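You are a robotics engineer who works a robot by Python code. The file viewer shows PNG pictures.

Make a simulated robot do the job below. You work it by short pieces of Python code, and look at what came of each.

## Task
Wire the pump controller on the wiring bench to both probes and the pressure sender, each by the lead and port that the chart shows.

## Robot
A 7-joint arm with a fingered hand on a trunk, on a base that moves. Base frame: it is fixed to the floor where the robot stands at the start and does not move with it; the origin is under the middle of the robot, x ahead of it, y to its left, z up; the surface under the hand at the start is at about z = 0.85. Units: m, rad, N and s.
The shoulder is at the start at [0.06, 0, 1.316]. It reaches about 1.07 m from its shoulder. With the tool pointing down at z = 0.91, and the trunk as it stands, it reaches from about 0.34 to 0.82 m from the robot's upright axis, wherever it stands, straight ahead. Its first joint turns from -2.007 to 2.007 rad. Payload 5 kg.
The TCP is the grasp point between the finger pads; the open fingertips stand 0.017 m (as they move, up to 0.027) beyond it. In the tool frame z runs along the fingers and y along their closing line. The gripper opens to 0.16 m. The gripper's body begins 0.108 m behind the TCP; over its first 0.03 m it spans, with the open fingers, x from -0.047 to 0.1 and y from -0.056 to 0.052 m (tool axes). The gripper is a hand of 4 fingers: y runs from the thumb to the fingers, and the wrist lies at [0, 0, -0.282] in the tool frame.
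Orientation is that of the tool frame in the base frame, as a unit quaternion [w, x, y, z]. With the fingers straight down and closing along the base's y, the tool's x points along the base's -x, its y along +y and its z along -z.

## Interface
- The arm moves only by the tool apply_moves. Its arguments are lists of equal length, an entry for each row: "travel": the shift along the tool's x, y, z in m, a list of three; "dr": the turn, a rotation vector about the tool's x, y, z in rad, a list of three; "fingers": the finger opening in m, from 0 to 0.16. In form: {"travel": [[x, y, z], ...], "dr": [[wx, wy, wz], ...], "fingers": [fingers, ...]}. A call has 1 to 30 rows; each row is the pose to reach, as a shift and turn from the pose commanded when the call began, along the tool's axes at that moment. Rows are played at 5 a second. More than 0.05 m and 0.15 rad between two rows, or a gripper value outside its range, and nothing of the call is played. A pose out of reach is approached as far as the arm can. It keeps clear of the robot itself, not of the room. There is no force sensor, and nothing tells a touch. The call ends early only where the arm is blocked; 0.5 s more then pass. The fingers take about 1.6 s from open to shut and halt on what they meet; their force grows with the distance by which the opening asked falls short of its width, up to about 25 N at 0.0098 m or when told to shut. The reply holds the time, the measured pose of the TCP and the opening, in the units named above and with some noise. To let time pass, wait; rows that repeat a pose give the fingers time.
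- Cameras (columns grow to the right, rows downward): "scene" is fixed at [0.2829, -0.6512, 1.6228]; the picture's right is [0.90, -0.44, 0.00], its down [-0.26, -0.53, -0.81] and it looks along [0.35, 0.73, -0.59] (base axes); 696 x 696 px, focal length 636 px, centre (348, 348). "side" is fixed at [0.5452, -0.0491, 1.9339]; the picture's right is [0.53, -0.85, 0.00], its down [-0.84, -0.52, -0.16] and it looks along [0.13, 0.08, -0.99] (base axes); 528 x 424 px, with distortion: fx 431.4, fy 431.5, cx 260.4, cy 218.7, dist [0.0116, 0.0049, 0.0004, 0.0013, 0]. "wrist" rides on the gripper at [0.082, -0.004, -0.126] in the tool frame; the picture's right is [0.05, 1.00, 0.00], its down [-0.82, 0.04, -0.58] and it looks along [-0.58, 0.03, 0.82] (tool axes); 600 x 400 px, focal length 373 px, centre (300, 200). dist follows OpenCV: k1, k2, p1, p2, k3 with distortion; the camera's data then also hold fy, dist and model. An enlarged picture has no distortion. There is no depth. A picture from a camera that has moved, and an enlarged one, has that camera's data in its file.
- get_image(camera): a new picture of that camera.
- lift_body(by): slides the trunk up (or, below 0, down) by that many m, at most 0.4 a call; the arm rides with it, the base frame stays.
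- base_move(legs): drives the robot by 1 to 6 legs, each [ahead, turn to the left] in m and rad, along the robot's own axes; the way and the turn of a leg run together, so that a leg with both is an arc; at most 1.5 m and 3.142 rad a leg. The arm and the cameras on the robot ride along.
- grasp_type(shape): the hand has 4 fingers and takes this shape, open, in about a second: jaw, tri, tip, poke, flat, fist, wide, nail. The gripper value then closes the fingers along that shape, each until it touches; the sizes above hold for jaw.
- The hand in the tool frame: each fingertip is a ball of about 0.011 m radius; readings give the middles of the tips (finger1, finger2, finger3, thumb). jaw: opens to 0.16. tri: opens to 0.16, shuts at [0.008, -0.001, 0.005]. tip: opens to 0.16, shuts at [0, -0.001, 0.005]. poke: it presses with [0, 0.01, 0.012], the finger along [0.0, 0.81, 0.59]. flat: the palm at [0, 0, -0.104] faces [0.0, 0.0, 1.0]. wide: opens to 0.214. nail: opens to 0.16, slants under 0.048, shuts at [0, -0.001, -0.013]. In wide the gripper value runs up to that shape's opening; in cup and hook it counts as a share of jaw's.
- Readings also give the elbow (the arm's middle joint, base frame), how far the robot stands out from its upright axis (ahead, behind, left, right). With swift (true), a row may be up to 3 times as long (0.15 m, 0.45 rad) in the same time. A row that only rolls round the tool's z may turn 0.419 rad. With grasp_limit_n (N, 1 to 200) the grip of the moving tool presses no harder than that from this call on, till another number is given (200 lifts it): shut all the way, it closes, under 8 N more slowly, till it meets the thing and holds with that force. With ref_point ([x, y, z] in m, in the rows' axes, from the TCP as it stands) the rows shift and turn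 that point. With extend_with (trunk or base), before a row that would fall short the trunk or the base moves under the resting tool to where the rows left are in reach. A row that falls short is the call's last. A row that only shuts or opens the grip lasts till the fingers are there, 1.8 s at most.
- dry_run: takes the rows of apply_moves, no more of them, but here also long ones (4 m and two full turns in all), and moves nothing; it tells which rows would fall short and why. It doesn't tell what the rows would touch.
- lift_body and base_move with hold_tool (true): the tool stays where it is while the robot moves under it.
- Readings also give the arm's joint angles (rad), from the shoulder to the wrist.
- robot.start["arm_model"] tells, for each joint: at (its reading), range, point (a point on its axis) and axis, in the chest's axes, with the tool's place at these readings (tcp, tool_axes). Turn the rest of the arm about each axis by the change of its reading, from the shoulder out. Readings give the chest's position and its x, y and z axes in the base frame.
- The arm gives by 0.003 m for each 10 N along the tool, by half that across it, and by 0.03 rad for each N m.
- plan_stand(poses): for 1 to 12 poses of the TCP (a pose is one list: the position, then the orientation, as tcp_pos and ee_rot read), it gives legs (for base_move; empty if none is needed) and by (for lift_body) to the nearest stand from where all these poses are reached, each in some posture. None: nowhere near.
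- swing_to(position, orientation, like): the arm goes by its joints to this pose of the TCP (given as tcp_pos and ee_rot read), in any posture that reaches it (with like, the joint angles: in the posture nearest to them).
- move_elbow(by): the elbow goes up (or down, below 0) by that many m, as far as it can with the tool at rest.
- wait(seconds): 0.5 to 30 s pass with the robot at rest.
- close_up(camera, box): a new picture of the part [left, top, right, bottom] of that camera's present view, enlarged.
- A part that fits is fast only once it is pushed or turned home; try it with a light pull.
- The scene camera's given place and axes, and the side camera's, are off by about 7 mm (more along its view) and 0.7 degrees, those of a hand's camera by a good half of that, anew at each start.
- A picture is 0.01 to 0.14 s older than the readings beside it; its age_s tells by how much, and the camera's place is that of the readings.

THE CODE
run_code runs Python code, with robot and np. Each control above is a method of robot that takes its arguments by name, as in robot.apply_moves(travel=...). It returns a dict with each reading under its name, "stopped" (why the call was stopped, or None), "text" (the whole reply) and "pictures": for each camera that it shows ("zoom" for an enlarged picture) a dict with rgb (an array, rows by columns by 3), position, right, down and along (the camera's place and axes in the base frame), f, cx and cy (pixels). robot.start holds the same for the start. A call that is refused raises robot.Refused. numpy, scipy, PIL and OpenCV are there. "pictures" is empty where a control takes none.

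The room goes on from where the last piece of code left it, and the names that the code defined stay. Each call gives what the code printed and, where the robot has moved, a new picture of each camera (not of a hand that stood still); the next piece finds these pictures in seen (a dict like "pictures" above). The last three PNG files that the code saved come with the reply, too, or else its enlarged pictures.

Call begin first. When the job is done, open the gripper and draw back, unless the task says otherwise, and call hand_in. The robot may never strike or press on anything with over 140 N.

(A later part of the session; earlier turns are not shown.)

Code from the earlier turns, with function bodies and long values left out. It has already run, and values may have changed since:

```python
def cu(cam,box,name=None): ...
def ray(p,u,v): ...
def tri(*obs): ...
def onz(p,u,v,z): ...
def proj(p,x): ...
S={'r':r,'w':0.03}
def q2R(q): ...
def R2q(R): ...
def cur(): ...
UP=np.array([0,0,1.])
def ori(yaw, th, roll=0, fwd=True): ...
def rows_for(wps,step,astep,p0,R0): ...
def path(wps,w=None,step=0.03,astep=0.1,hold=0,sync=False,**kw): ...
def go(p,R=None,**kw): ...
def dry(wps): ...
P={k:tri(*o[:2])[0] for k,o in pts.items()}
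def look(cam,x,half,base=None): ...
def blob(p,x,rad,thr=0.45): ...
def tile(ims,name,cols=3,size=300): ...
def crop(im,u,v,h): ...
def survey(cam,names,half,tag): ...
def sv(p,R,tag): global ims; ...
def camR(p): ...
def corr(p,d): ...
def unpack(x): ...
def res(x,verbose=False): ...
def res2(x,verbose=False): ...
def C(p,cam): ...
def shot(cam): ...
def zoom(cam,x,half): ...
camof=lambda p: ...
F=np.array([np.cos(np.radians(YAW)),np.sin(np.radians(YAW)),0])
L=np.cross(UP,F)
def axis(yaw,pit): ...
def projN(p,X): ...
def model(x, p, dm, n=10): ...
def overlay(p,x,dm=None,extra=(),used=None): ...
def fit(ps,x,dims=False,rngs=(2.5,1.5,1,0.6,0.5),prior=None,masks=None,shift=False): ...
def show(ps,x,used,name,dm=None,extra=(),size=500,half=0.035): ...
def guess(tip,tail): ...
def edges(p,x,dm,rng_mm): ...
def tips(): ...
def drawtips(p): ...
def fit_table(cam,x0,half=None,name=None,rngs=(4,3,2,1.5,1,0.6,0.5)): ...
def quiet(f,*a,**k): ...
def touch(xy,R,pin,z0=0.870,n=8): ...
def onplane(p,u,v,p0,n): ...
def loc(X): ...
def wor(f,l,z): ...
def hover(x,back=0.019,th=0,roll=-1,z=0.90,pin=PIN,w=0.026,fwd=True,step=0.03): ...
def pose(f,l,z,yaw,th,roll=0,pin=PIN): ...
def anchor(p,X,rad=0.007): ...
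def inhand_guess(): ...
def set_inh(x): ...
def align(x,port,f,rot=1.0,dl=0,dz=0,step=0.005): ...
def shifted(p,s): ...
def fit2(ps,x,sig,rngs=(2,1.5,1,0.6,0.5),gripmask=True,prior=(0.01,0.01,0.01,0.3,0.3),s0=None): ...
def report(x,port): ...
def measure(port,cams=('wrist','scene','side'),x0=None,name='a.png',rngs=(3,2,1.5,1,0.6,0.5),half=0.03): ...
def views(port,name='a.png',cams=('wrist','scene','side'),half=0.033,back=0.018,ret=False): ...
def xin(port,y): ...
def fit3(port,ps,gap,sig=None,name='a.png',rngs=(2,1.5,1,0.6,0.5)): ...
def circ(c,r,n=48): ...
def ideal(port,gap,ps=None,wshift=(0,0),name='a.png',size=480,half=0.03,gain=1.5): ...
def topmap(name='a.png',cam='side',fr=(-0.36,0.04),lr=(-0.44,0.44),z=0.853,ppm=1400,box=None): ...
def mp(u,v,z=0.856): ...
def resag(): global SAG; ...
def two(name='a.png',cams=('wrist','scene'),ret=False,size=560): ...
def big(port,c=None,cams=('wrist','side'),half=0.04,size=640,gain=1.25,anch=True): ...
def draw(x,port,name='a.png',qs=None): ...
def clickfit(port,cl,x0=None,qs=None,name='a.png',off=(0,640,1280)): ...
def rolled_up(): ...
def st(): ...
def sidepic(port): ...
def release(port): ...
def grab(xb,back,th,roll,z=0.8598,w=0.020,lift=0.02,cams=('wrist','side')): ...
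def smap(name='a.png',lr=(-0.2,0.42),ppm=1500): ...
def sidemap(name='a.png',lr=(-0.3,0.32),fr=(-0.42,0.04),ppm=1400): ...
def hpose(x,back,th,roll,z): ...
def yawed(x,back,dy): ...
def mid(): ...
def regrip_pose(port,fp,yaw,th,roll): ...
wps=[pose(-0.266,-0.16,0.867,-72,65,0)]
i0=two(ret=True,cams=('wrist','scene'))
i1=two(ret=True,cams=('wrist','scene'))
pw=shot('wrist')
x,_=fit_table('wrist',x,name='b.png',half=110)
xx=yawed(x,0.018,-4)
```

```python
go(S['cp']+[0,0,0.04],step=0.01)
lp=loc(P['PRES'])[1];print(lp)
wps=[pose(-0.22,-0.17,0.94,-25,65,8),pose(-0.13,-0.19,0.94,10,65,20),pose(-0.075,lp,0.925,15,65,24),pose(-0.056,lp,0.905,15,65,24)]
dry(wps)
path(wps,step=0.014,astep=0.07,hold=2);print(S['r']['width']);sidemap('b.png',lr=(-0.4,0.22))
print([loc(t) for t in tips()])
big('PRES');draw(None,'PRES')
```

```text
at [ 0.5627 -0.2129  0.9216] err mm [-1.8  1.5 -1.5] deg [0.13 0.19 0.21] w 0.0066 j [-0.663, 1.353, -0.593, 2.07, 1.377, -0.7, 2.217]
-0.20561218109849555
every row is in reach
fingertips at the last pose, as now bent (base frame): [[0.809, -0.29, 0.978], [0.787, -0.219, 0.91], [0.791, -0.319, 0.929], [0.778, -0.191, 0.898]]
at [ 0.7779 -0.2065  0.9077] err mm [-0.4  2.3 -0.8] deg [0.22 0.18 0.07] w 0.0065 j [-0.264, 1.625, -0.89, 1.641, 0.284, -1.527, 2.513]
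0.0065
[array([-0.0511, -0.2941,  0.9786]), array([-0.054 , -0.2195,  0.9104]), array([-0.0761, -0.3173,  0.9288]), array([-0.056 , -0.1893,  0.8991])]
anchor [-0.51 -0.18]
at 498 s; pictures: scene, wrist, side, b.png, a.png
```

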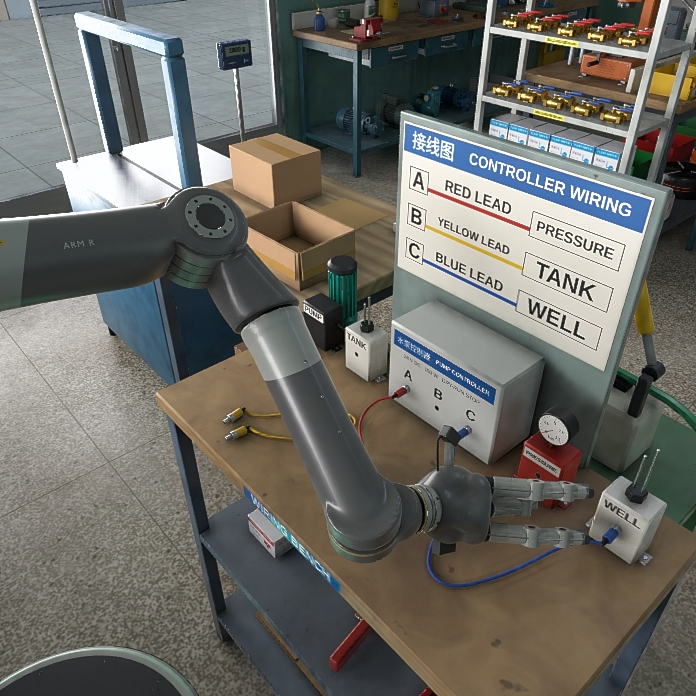

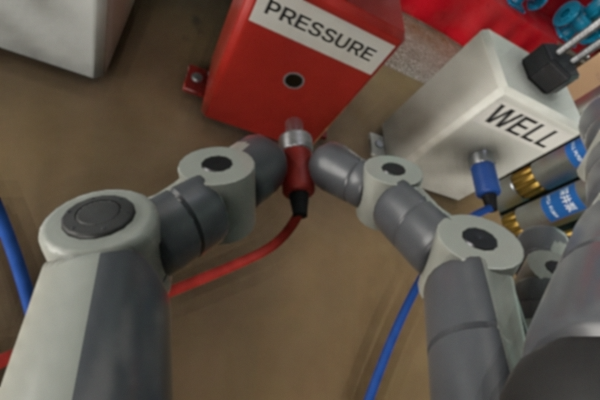

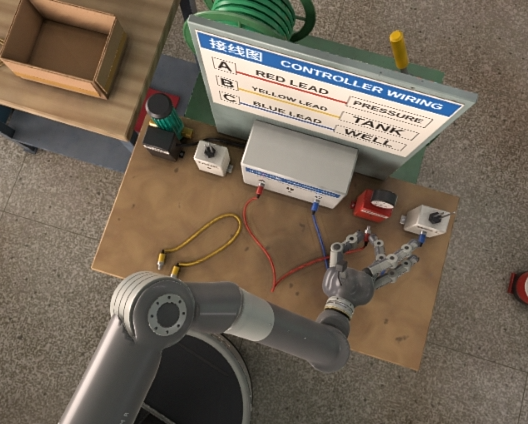

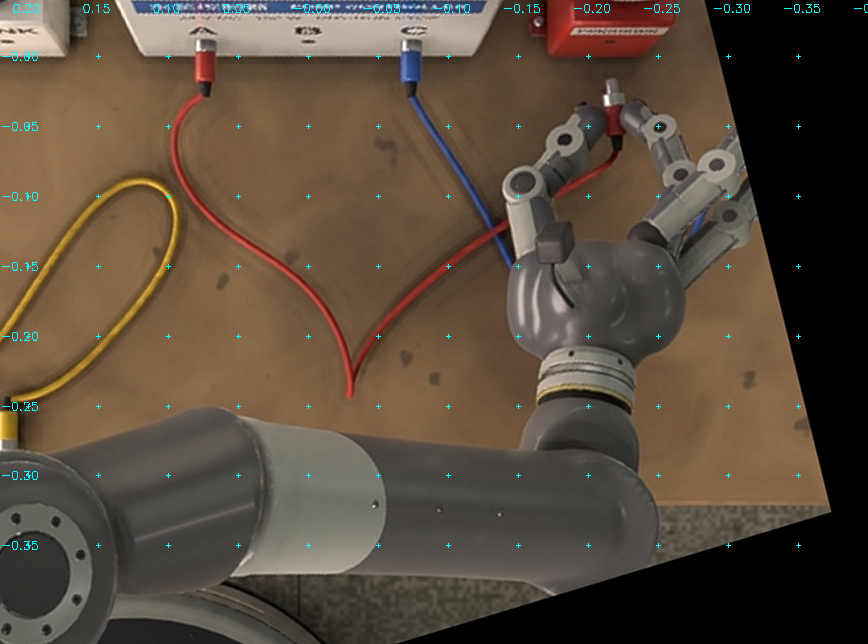

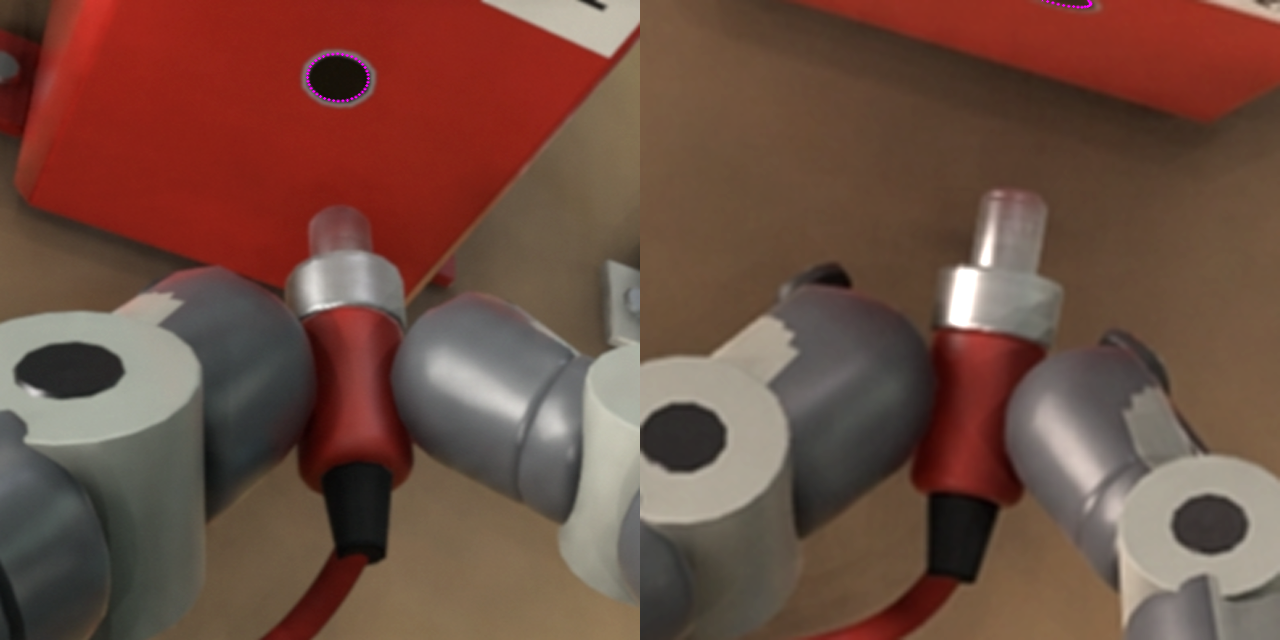

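```python
x0=np.r_[tips()[[1,3]].mean(0)+0.017*F-0.006*UP,np.radians(15),0]
x=clickfit('PRES',[[(339,206),(343,250),(349,305),(356,463),(362,562)],[(1016,190),(1004,270),(993,332),(963,496),(952,578)]],x0=x0,name='b.png')
align(x,'PRES',-0.011);print([loc(t) for t in tips()])
big('PRES');draw(None,'PRES')
```

```text
res mm [ 0.2 -0.3  0.1  0.6 -0.2  0.2  0.3 -0.2  0.4  0.3  0.2 -0.6 -0.2 -0.
 -0.2  0.1 -0.  -0.3 -0.5  0.1]
tip f,l,z mm [-24.88  -1.55  -0.62] yaw 4.4 pitch -1.4
at [ 0.7885 -0.199   0.9075] err mm [-1.9  2.1 -0.8] deg [0.07 0.32 0.19] w 0.0065 j [-0.305, 1.621, -0.866, 1.639, 0.335, -1.426, 2.473]
[array([-0.0471, -0.2898,  0.9786]), array([-0.0429, -0.2154,  0.9103]), array([-0.0726, -0.3112,  0.9284]), array([-0.0425, -0.1851,  0.899 ])]
anchor [-0.71  1.81]
at 499 s; pictures: scene, wrist, side, b.png, a.png
```

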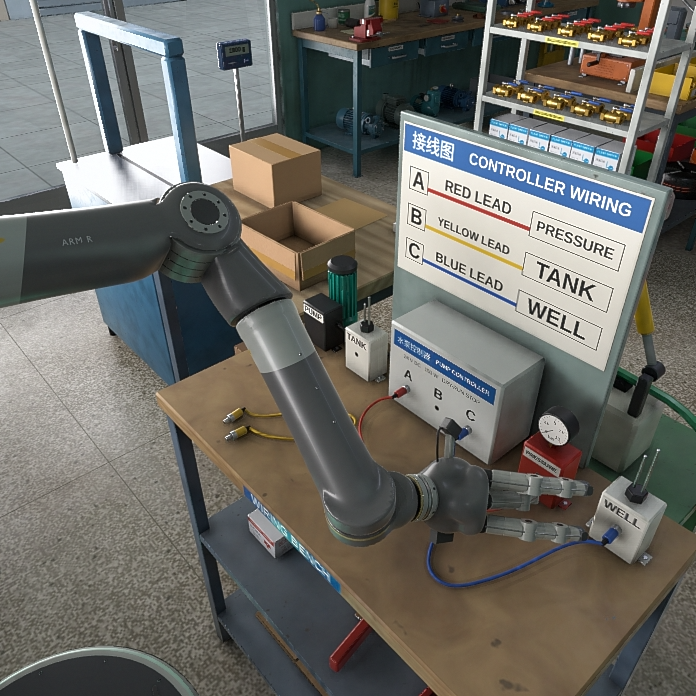

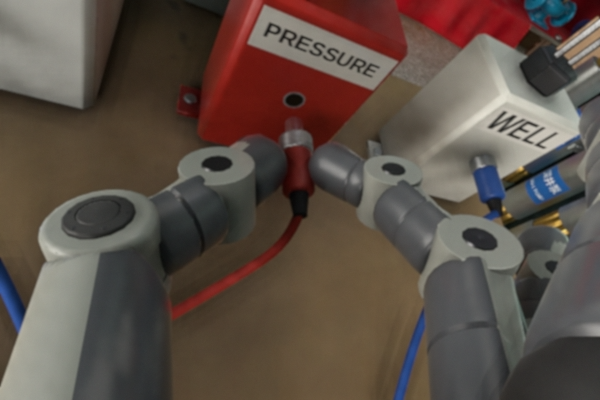

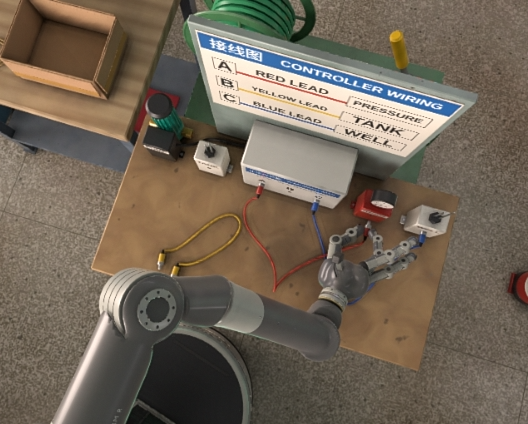

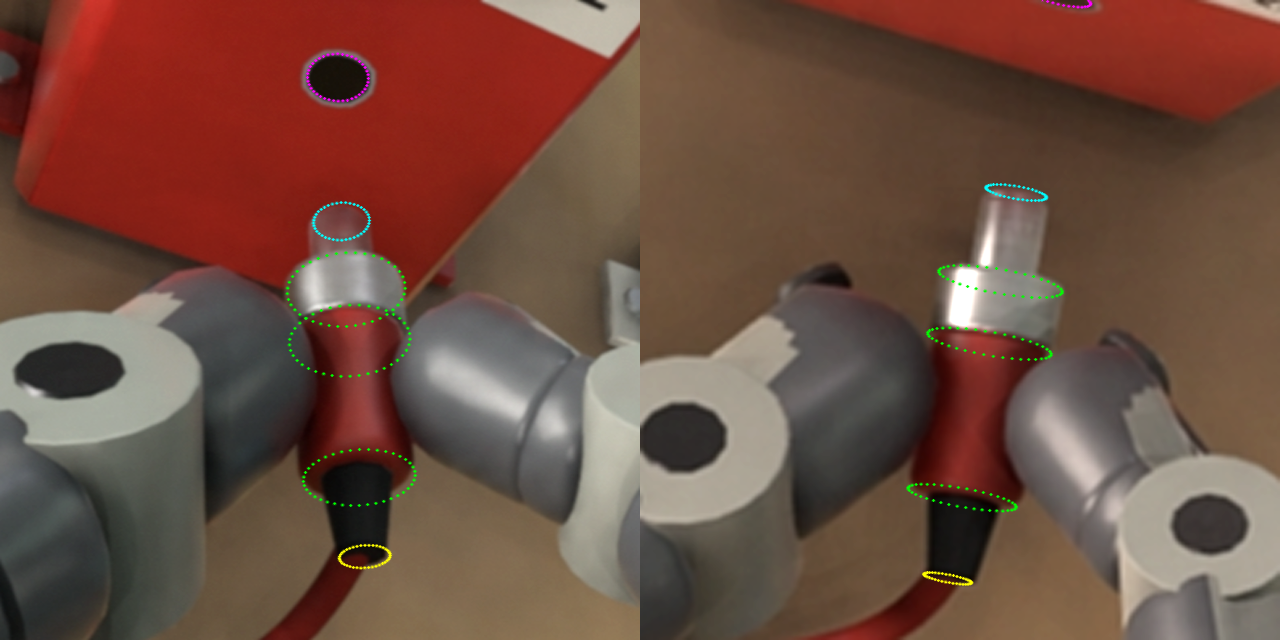

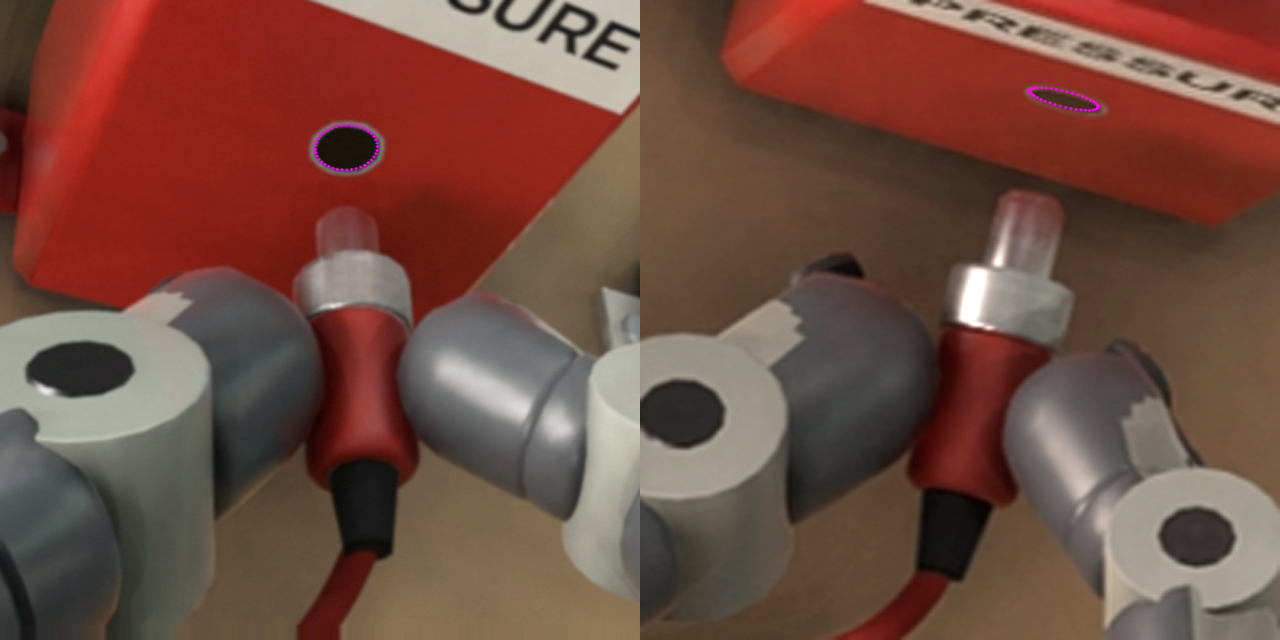

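```python
x=clickfit('PRES',[[(346,207),(350,251),(356,305),(363,460),(369,558)],[(1033,192),(1015,268),(1000,329),(958,493),(941,578)]],name='b.png')
align(x,'PRES',-0.003,step=0.002)
big('PRES',anch=False,c=P['PRES']-0.014*F,half=0.03);draw(None,'PRES')
```

```text
res mm [-0.1 -0.3 -0.1  0.4 -0.4  0.   0.3 -0.2  0.5  0.4  0.4 -0.4 -0.   0.4
 -0.1  0.4  0.  -0.3 -0.6 -0.5]
tip f,l,z mm [-12.26   0.28  -0.78] yaw 0.2 pitch -0.8
at [ 0.7978 -0.1973  0.908 ] err mm [-1.4  1.6 -0.6] deg [-0.13  0.14 -0.16] w 0.0065 j [-0.304, 1.627, -0.86, 1.613, 0.354, -1.405, 2.456]
at 501 s; pictures: scene, wrist, side, b.png, a.png
```

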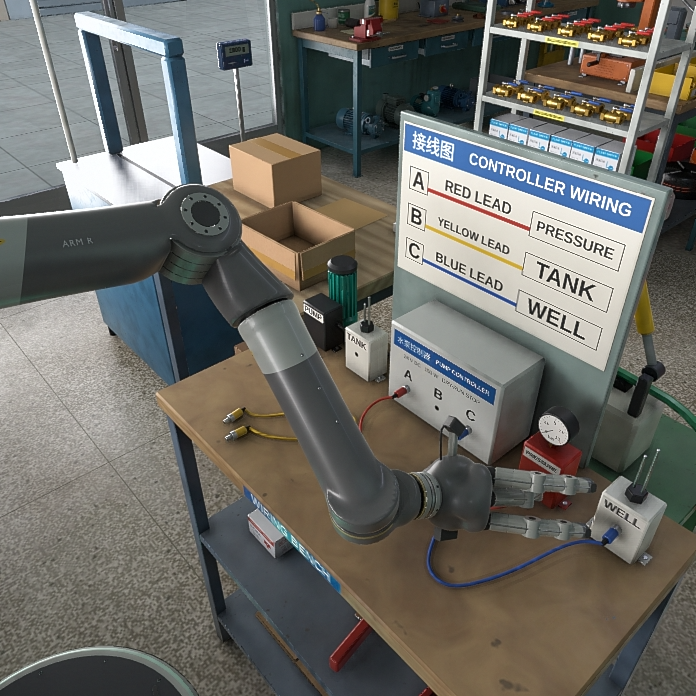

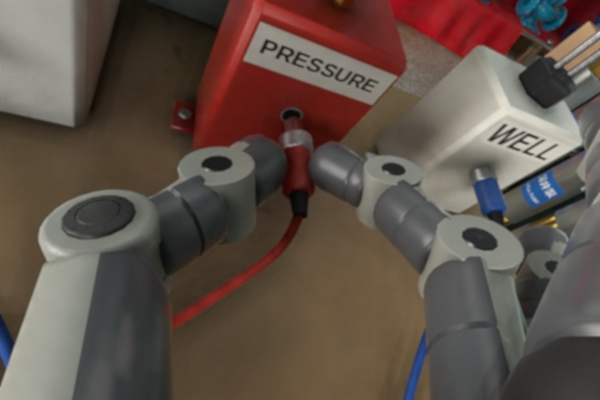

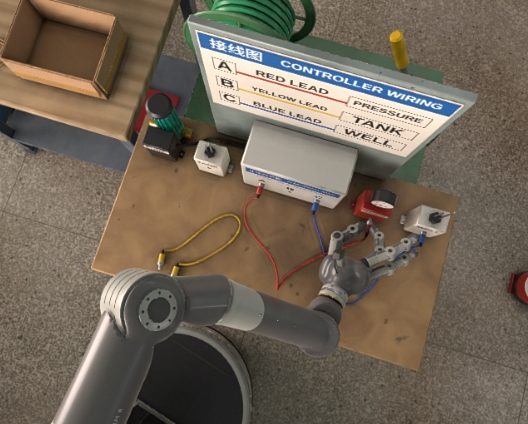

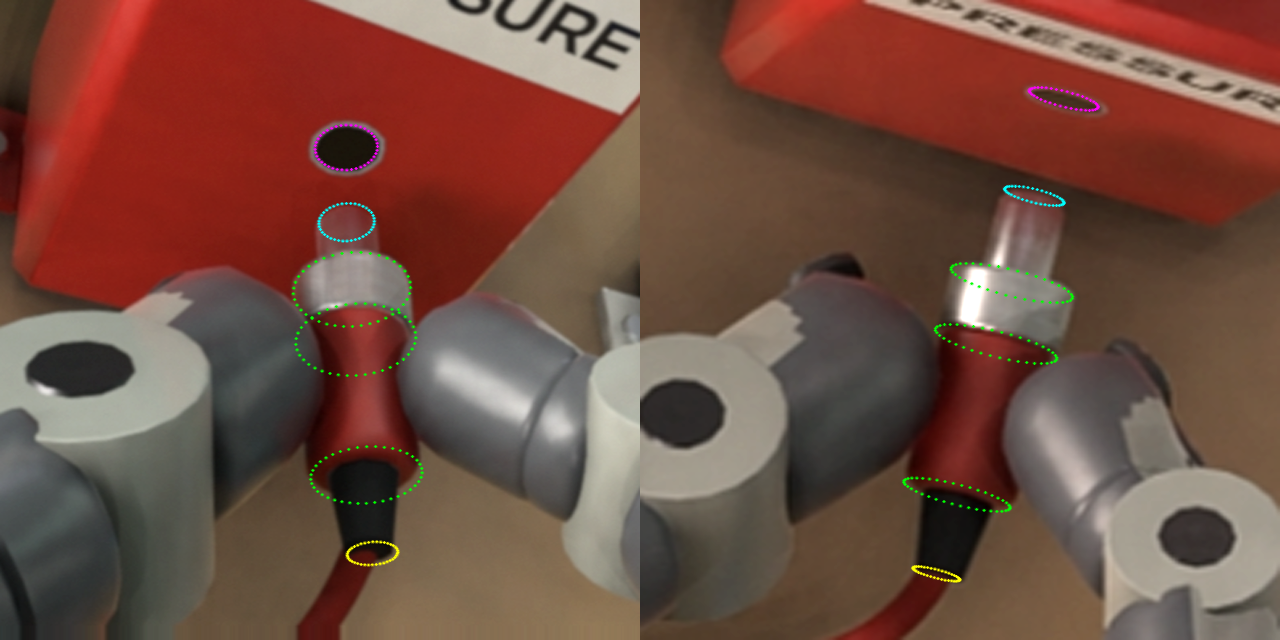

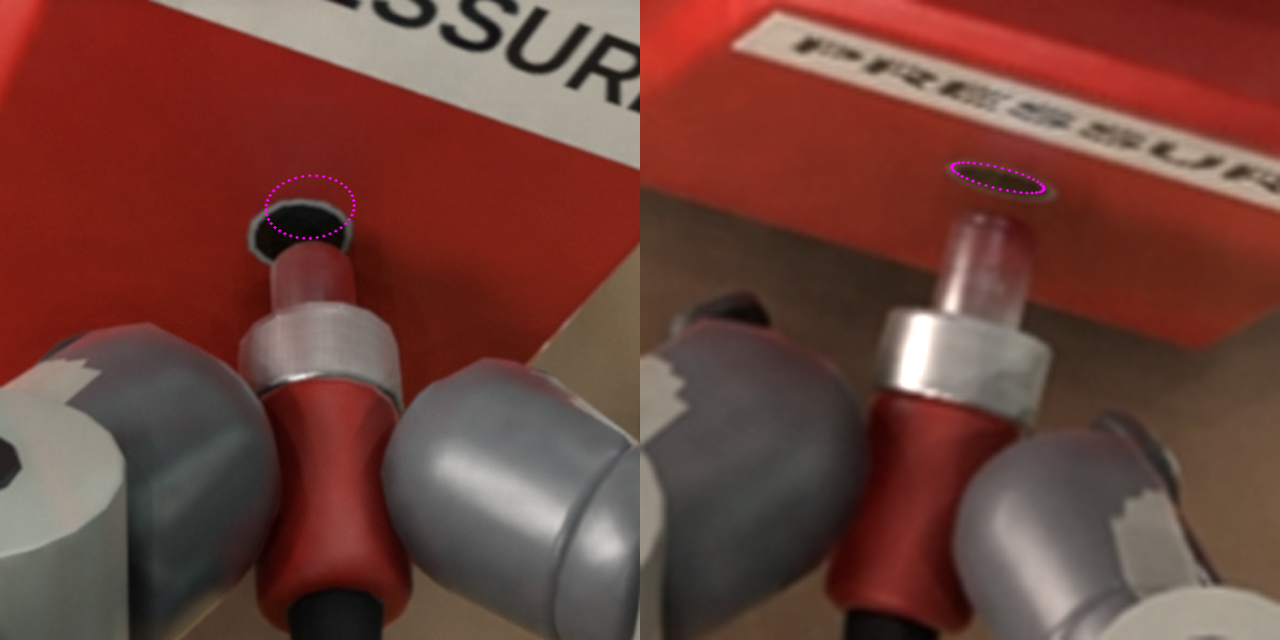

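```python
def anch(port,uvs):
    for q,uv,ox in zip(S['big'],uvs,(0,640)):
        d=np.array(uv)-[ox,0]-proj(q,P[port]);q['cx']+=d[0];q['cy']+=d[1];print('shift px',d)
anch('PRES',[(300,233),(1001,181)])
x=clickfit('PRES',[[(310,240),(316,300),(324,377),(334,588),None],[(993,213),(969,315),(952,395),(897,610),None]],name='a.png')
```

```text
shift px [-10.1684  25.3132]
shift px [3.2127 3.1056]
res mm [-0.4 -0.3 -0.4  0.3 -0.5 -0.3  0.3 -0.3  0.8 -0.4  0.3  0.4 -0.1  0.6
 -0.2  0.2]
tip f,l,z mm [-2.9  -0.68 -0.05] yaw 0.2 pitch 0.3
at 501 s; pictures: a.png
```

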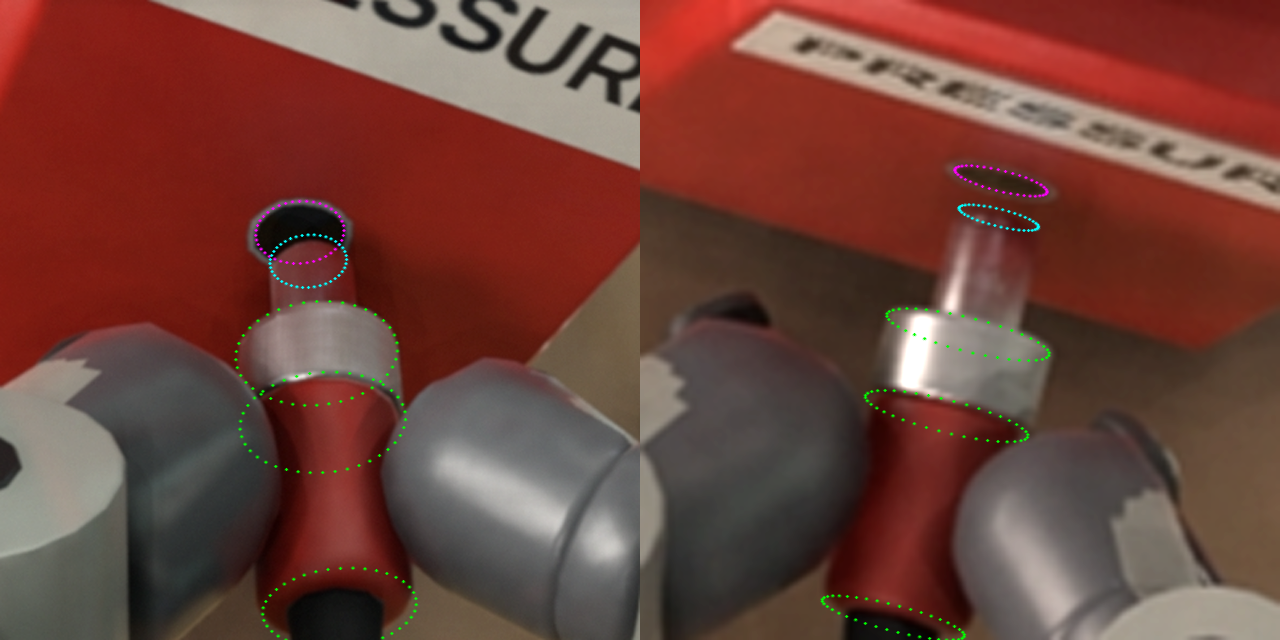

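```python
go(S['cp']+0.0006*L-0.0003*UP+0.002*F,step=0.001,hold=2);st()
big('PRES',anch=False,c=P['PRES']-0.014*F,half=0.03);draw(None,'PRES','b.png')
go(S['cp']+0.0035*F,step=0.001,hold=2);st()
big('PRES',anch=False,c=P['PRES']-0.014*F,half=0.03);draw(None,'PRES')
```

```text
at [ 0.8004 -0.1963  0.9062] err mm [-0.6  1.5 -2.1] deg [-0.11  0.05 -0.14] w 0.0065 j [-0.311, 1.632, -0.867, 1.609, 0.356, -1.398, 2.463]
tcp [-0.0354 -0.2014  0.9062] cmd [-0.0352 -0.203   0.9083] defl f mm 0.2 w 0.0065
at [ 0.8028 -0.1963  0.9063] err mm [-1.6  0.6 -2. ] deg [-0.04  0.04 -0.23] w 0.0065 j [-0.309, 1.634, -0.867, 1.597, 0.351, -1.386, 2.459]
tcp [-0.0331 -0.202   0.9063] cmd [-0.0317 -0.203   0.9083] defl f mm 1.4 w 0.0065
at 503 s; pictures: scene, wrist, side, b.png, a.png
```

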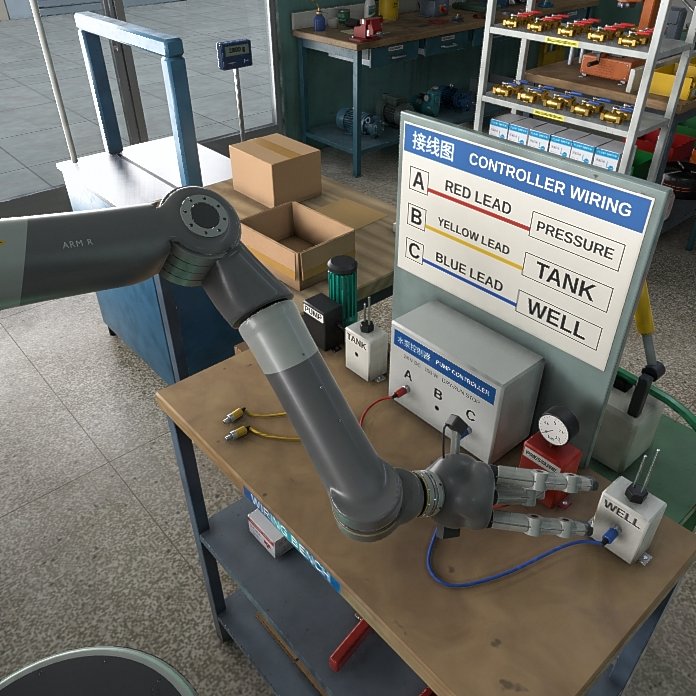

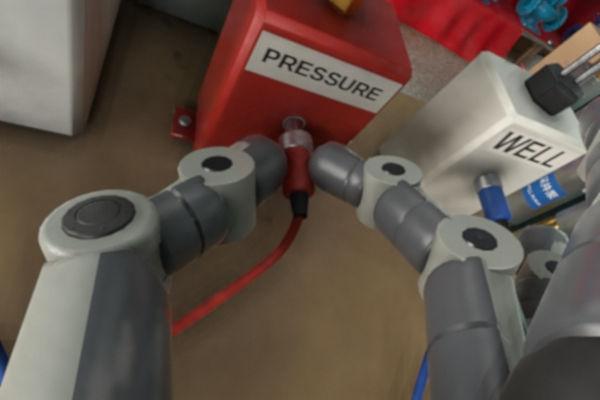

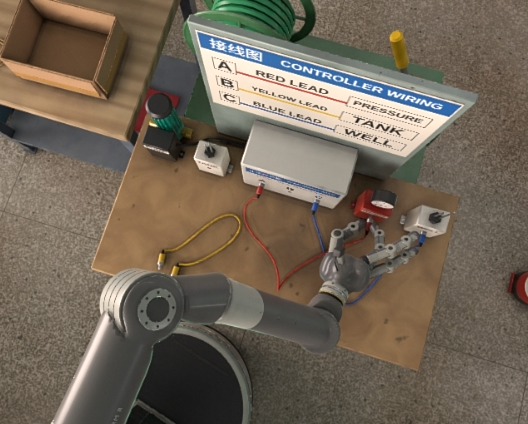

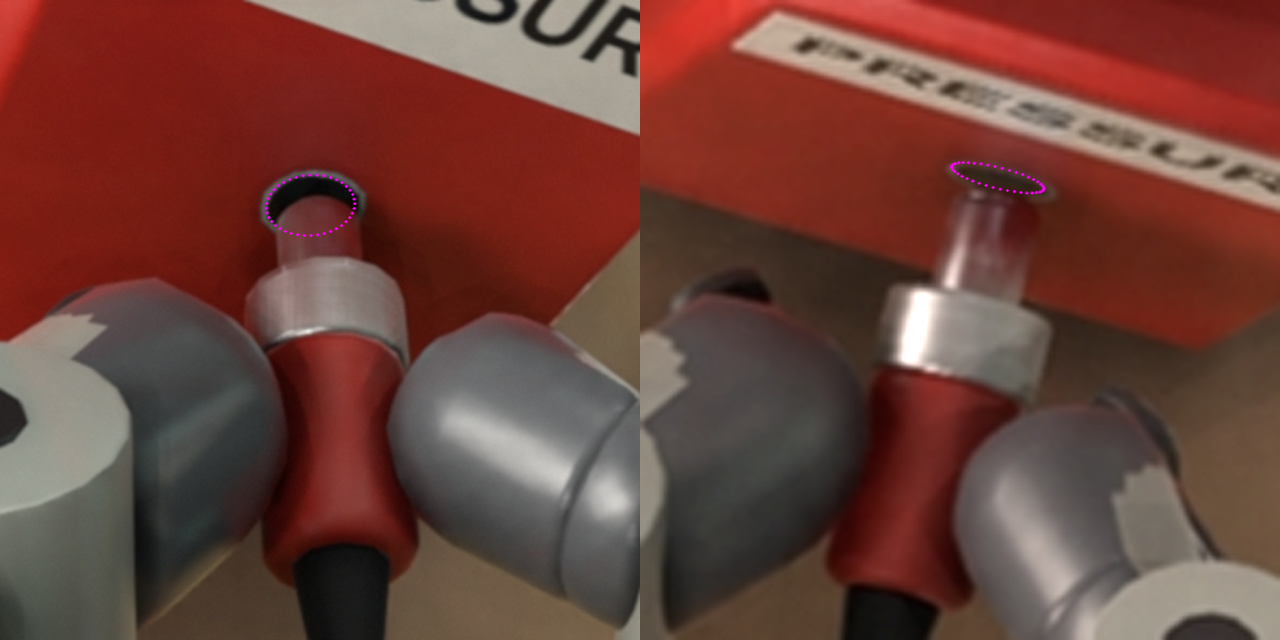

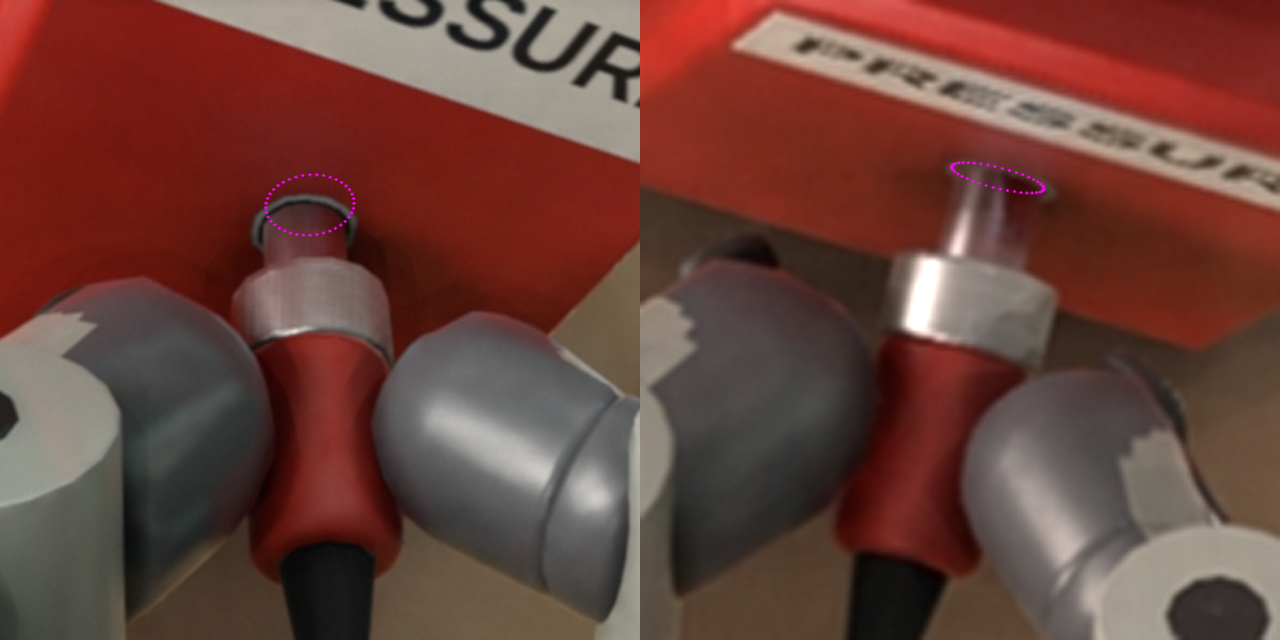

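```python
go(S['cp']+0.001*F,w=0.0,grasp_limit_n=10,step=0.001,hold=1)
go(S['cp']+0.0065*F,step=0.001,hold=2);st();print([loc(t) for t in tips()])
big('PRES',anch=False,c=P['PRES']-0.014*F,half=0.03);draw(None,'PRES')
```

```text
at [ 0.8031 -0.1961  0.9064] err mm [-2.3  0.6 -1.9] deg [-0.04  0.04 -0.23] w 0.0076 j [-0.309, 1.632, -0.867, 1.597, 0.351, -1.386, 2.459]
at [ 0.8079 -0.1939  0.9074] err mm [-3.7  1.1 -0.9] deg [-0.13  0.3  -0.19] w 0.0082 j [-0.309, 1.632, -0.869, 1.583, 0.34, -1.365, 2.454]
tcp [-0.0275 -0.201   0.9074] cmd [-0.0242 -0.203   0.9083] defl f mm 3.3 w 0.0082
[array([-0.0198, -0.2793,  0.9701]), array([-0.0238, -0.2144,  0.9106]), array([-0.045 , -0.2978,  0.919 ]), array([-0.0229, -0.1861,  0.8992])]
at 506 s; pictures: scene, wrist, side, a.png
```

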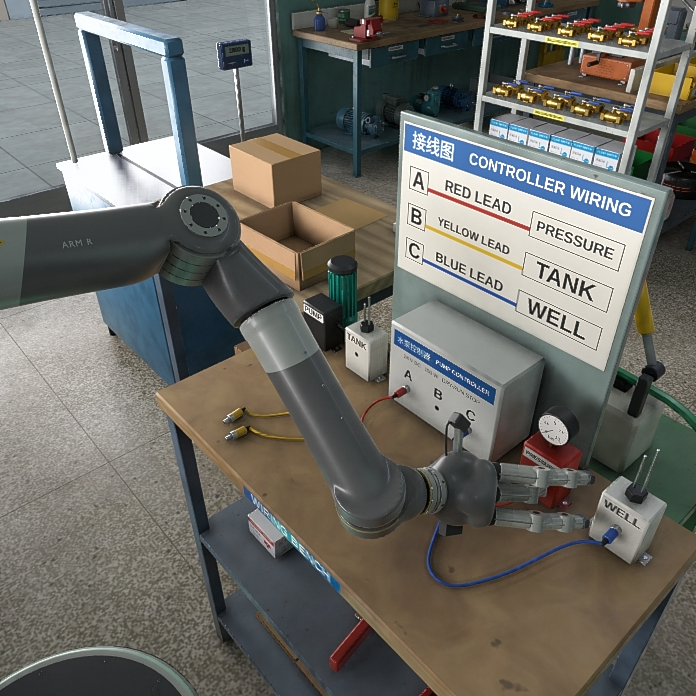

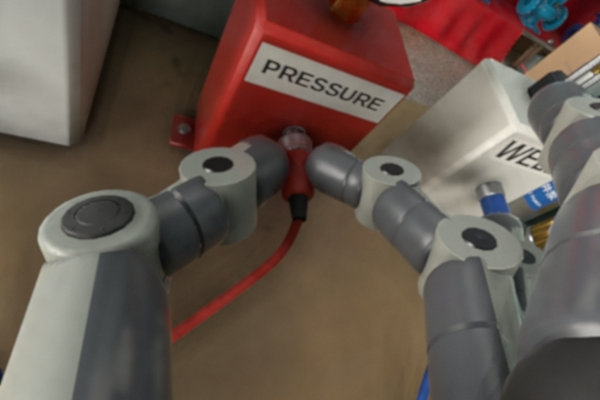

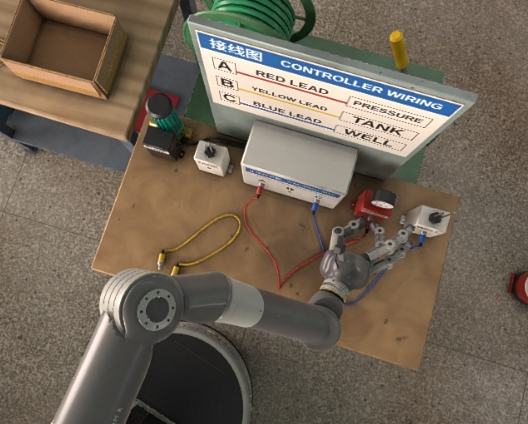

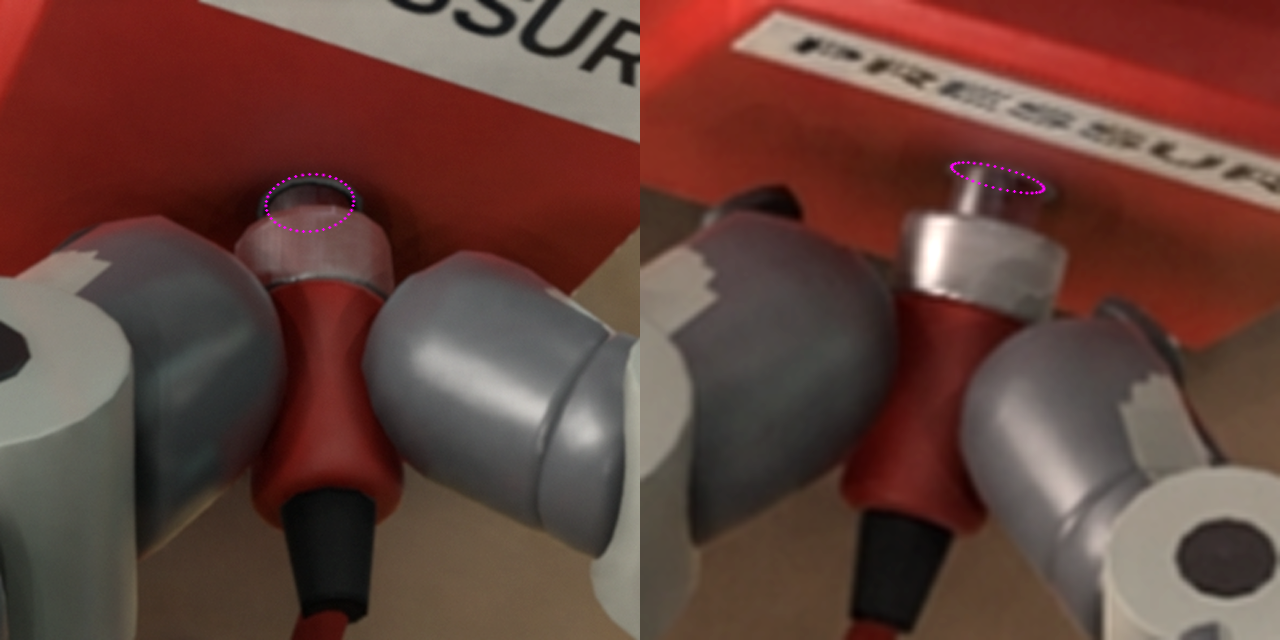

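```python
go(S['cp']-0.002*F,step=0.001,hold=1)
go(S['cp'],w=0.019,hold=2)
go(S['cp']-0.003*F-0.0068*rolled_up(),step=0.002,hold=2)
print('mid rel port mm',((mid()-P['PRES'])@np.array([F,L,UP]).T*1000).round(1),[loc(t) for t in tips()])
big('PRES',anch=False,c=P['PRES']-0.014*F,half=0.03);draw(None,'PRES')
```

```text
at [ 0.8072 -0.1931  0.9061] err mm [-2.5  2.4 -2.2] deg [-0.22  0.12 -0.22] w 0.0064 j [-0.309, 1.63, -0.866, 1.587, 0.344, -1.37, 2.452]
at [ 0.8093 -0.1927  0.9064] err mm [-0.4  2.8 -1.9] deg [-0.11  0.05 -0.14] w 0.0186 j [-0.309, 1.63, -0.867, 1.583, 0.342, -1.368, 2.452]
at [ 0.8066 -0.1973  0.9003] err mm [-0.9  1.7 -1.8] deg [-0.08  0.09  0.01] w 0.0186 j [-0.3, 1.649, -0.867, 1.571, 0.356, -1.377, 2.456]
mid rel port mm [-24.9   0.8  -1. ] [array([-0.0414, -0.3031,  0.9809]), array([-0.0261, -0.2243,  0.9059]), array([-0.0639, -0.3229,  0.9293]), array([-0.0236, -0.1853,  0.8895])]
at 510 s; pictures: scene, wrist, side, a.png
```

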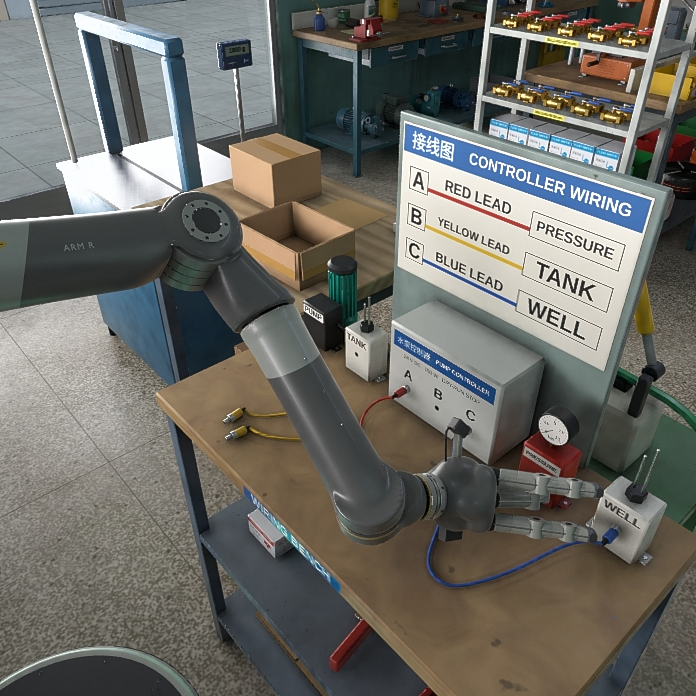

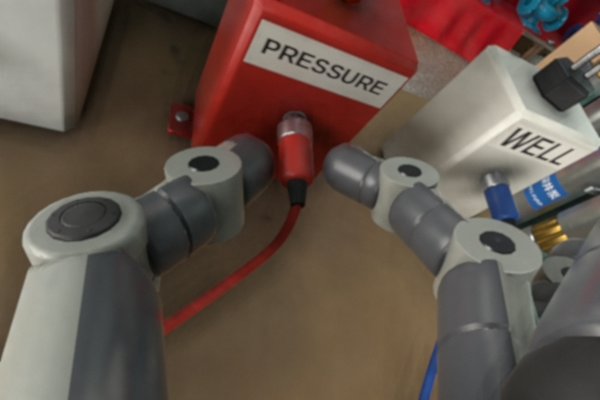

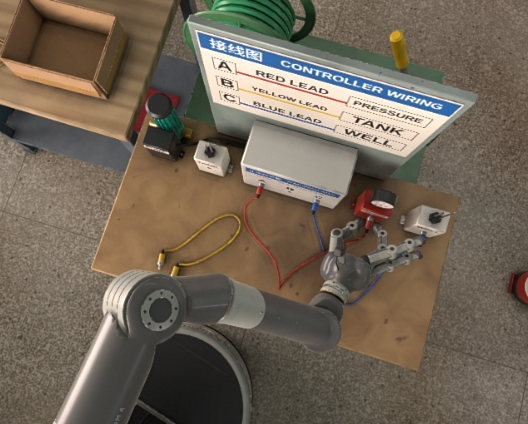

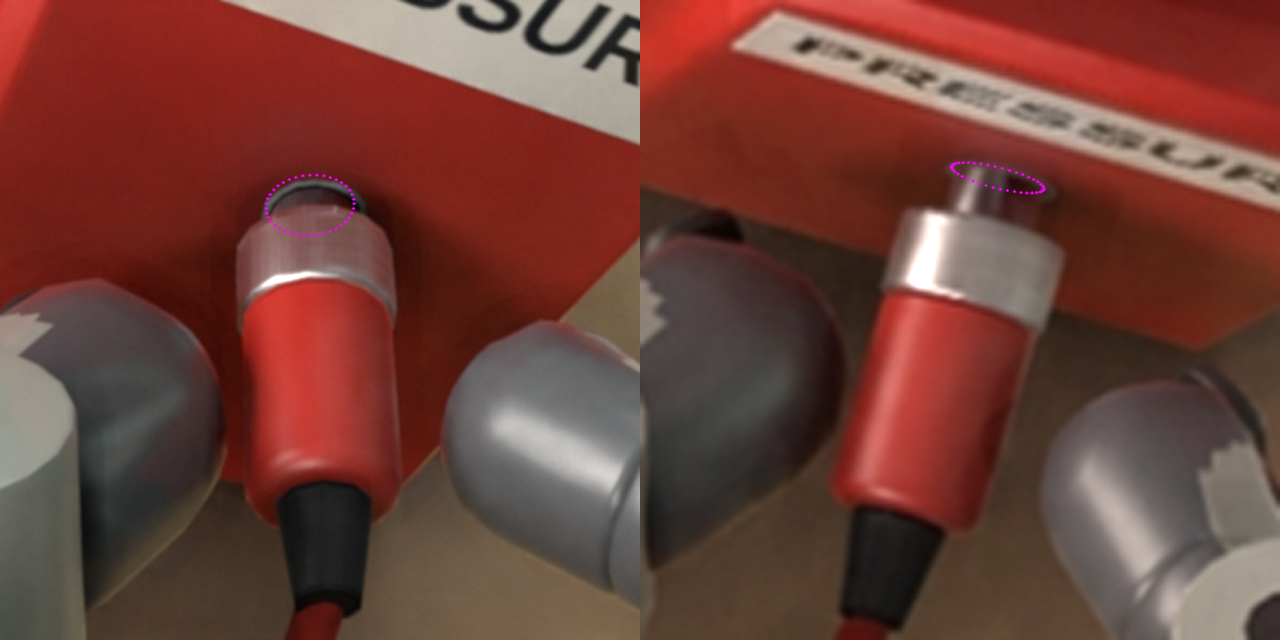

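```python
go(S['cp']+0.0007*UP,w=0.0,grasp_limit_n=25,hold=3);st()
ims=[views('PRES',cams=('wrist','side'),ret=True)]
go(S['cp']+0.009*F,step=0.001,hold=1);st()
for k in range(4):
    go(S['cp']+0.002*F,step=0.001,hold=1);st()
    if k>=1: ims.append(views('PRES',cams=('wrist','side'),ret=True))
    if (S['cp']-cur()[0])@F>0.0105: break
print([loc(t) for t in tips()])
tile([i[k] for k in range(2) for i in ims],'a.png',len(ims),360)
ideal('PRES',0.0,name='b.png')
```

```text
at [ 0.8081 -0.1964  0.9008] err mm [ 0.6  2.6 -2. ] deg [-0.08  0.09  0.01] w 0.0095 j [-0.302, 1.651, -0.869, 1.571, 0.354, -1.375, 2.456]
tcp [-0.028  -0.2035  0.9008] cmd [-0.0292 -0.2058  0.9028] defl f mm -1.2 w 0.0095
at [ 0.8092 -0.1965  0.9004] err mm [-7.   0.1 -2.4] deg [-0.15  0.39 -0.21] w 0.0098 j [-0.3, 1.649, -0.869, 1.56, 0.342, -1.358, 2.45]
tcp [-0.027  -0.2039  0.9004] cmd [-0.0202 -0.2058  0.9028] defl f mm 6.7 w 0.0098
at [ 0.8111 -0.195   0.9008] err mm [-7.   1.1 -2. ] deg [-0.29  0.29 -0.16] w 0.0098 j [-0.3, 1.649, -0.869, 1.555, 0.342, -1.351, 2.449]
tcp [-0.0247 -0.2029  0.9008] cmd [-0.0182 -0.2058  0.9028] defl f mm 6.5 w 0.0098
at [ 0.8134 -0.1953  0.9012] err mm [-6.7  0.3 -1.6] deg [-0.22  0.28 -0.26] w 0.0099 j [-0.3, 1.649, -0.869, 1.55, 0.34, -1.346, 2.447]
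tcp [-0.0226 -0.2038  0.9012] cmd [-0.0162 -0.2058  0.9028] defl f mm 6.4 w 0.0099
at [ 0.8138 -0.1954  0.8999] err mm [-8.2 -0.3 -2.9] deg [-0.22  0.28 -0.26] w 0.0103 j [-0.298, 1.651, -0.869, 1.546, 0.337, -1.34, 2.445]
tcp [-0.0222 -0.204   0.8999] cmd [-0.0142 -0.2058  0.9028] defl f mm 8.0 w 0.0103
STOP None [-0.0099 -0.0007 -0.0031] [-0.004   0.0076 -0.0051]
time_s: 518.5
tcp_pos: [0.814, -0.1953, 0.8997]
ee_rot: [0.129, 0.804, 0.181, 0.552]
width: 0.0107
shape: tip
fingertips: [[0.03, 0.0944, 0.0047], [0.0, 0.0135, 0.004], [-0.0299, 0.0993, 0.0041], [0.0003, -0.0159, 0.0031]]
joint angles: [-0.298, 1.651, -0.869, 1.545, 0.337, -1.337, 2.443]
elbow: [0.4355, 0.0838, 1.255]
joints allow a turn about the tool's z of: [3.142, -0.873]
trunk travel left (down, up): [-0.921, 0.069]
robot x, y, heading: [0.0036, -0.0011, 0.003]
stands out: [0.855, 0.302, 0.345, 0.345]
chest position: [-0.0012, -0.0, 1.3129]
chest axes: [[1.0, -0.0001, 0.0012], [0.0001, 1.0, 0.0], [-0.0012, 0.0, 1.0]]
tcp [-0.022  -0.2039  0.8997] cmd [-0.022  -0.2039  0.8997] defl f mm 0.0 w 0.0107
[array([-0.0135, -0.2809,  0.9617]), array([-0.0196, -0.2172,  0.9038]), array([-0.04  , -0.3052,  0.9135]), array([-0.0177, -0.1902,  0.8924])]
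at 519 s; pictures: scene, wrist, side, a.png, b.png
```

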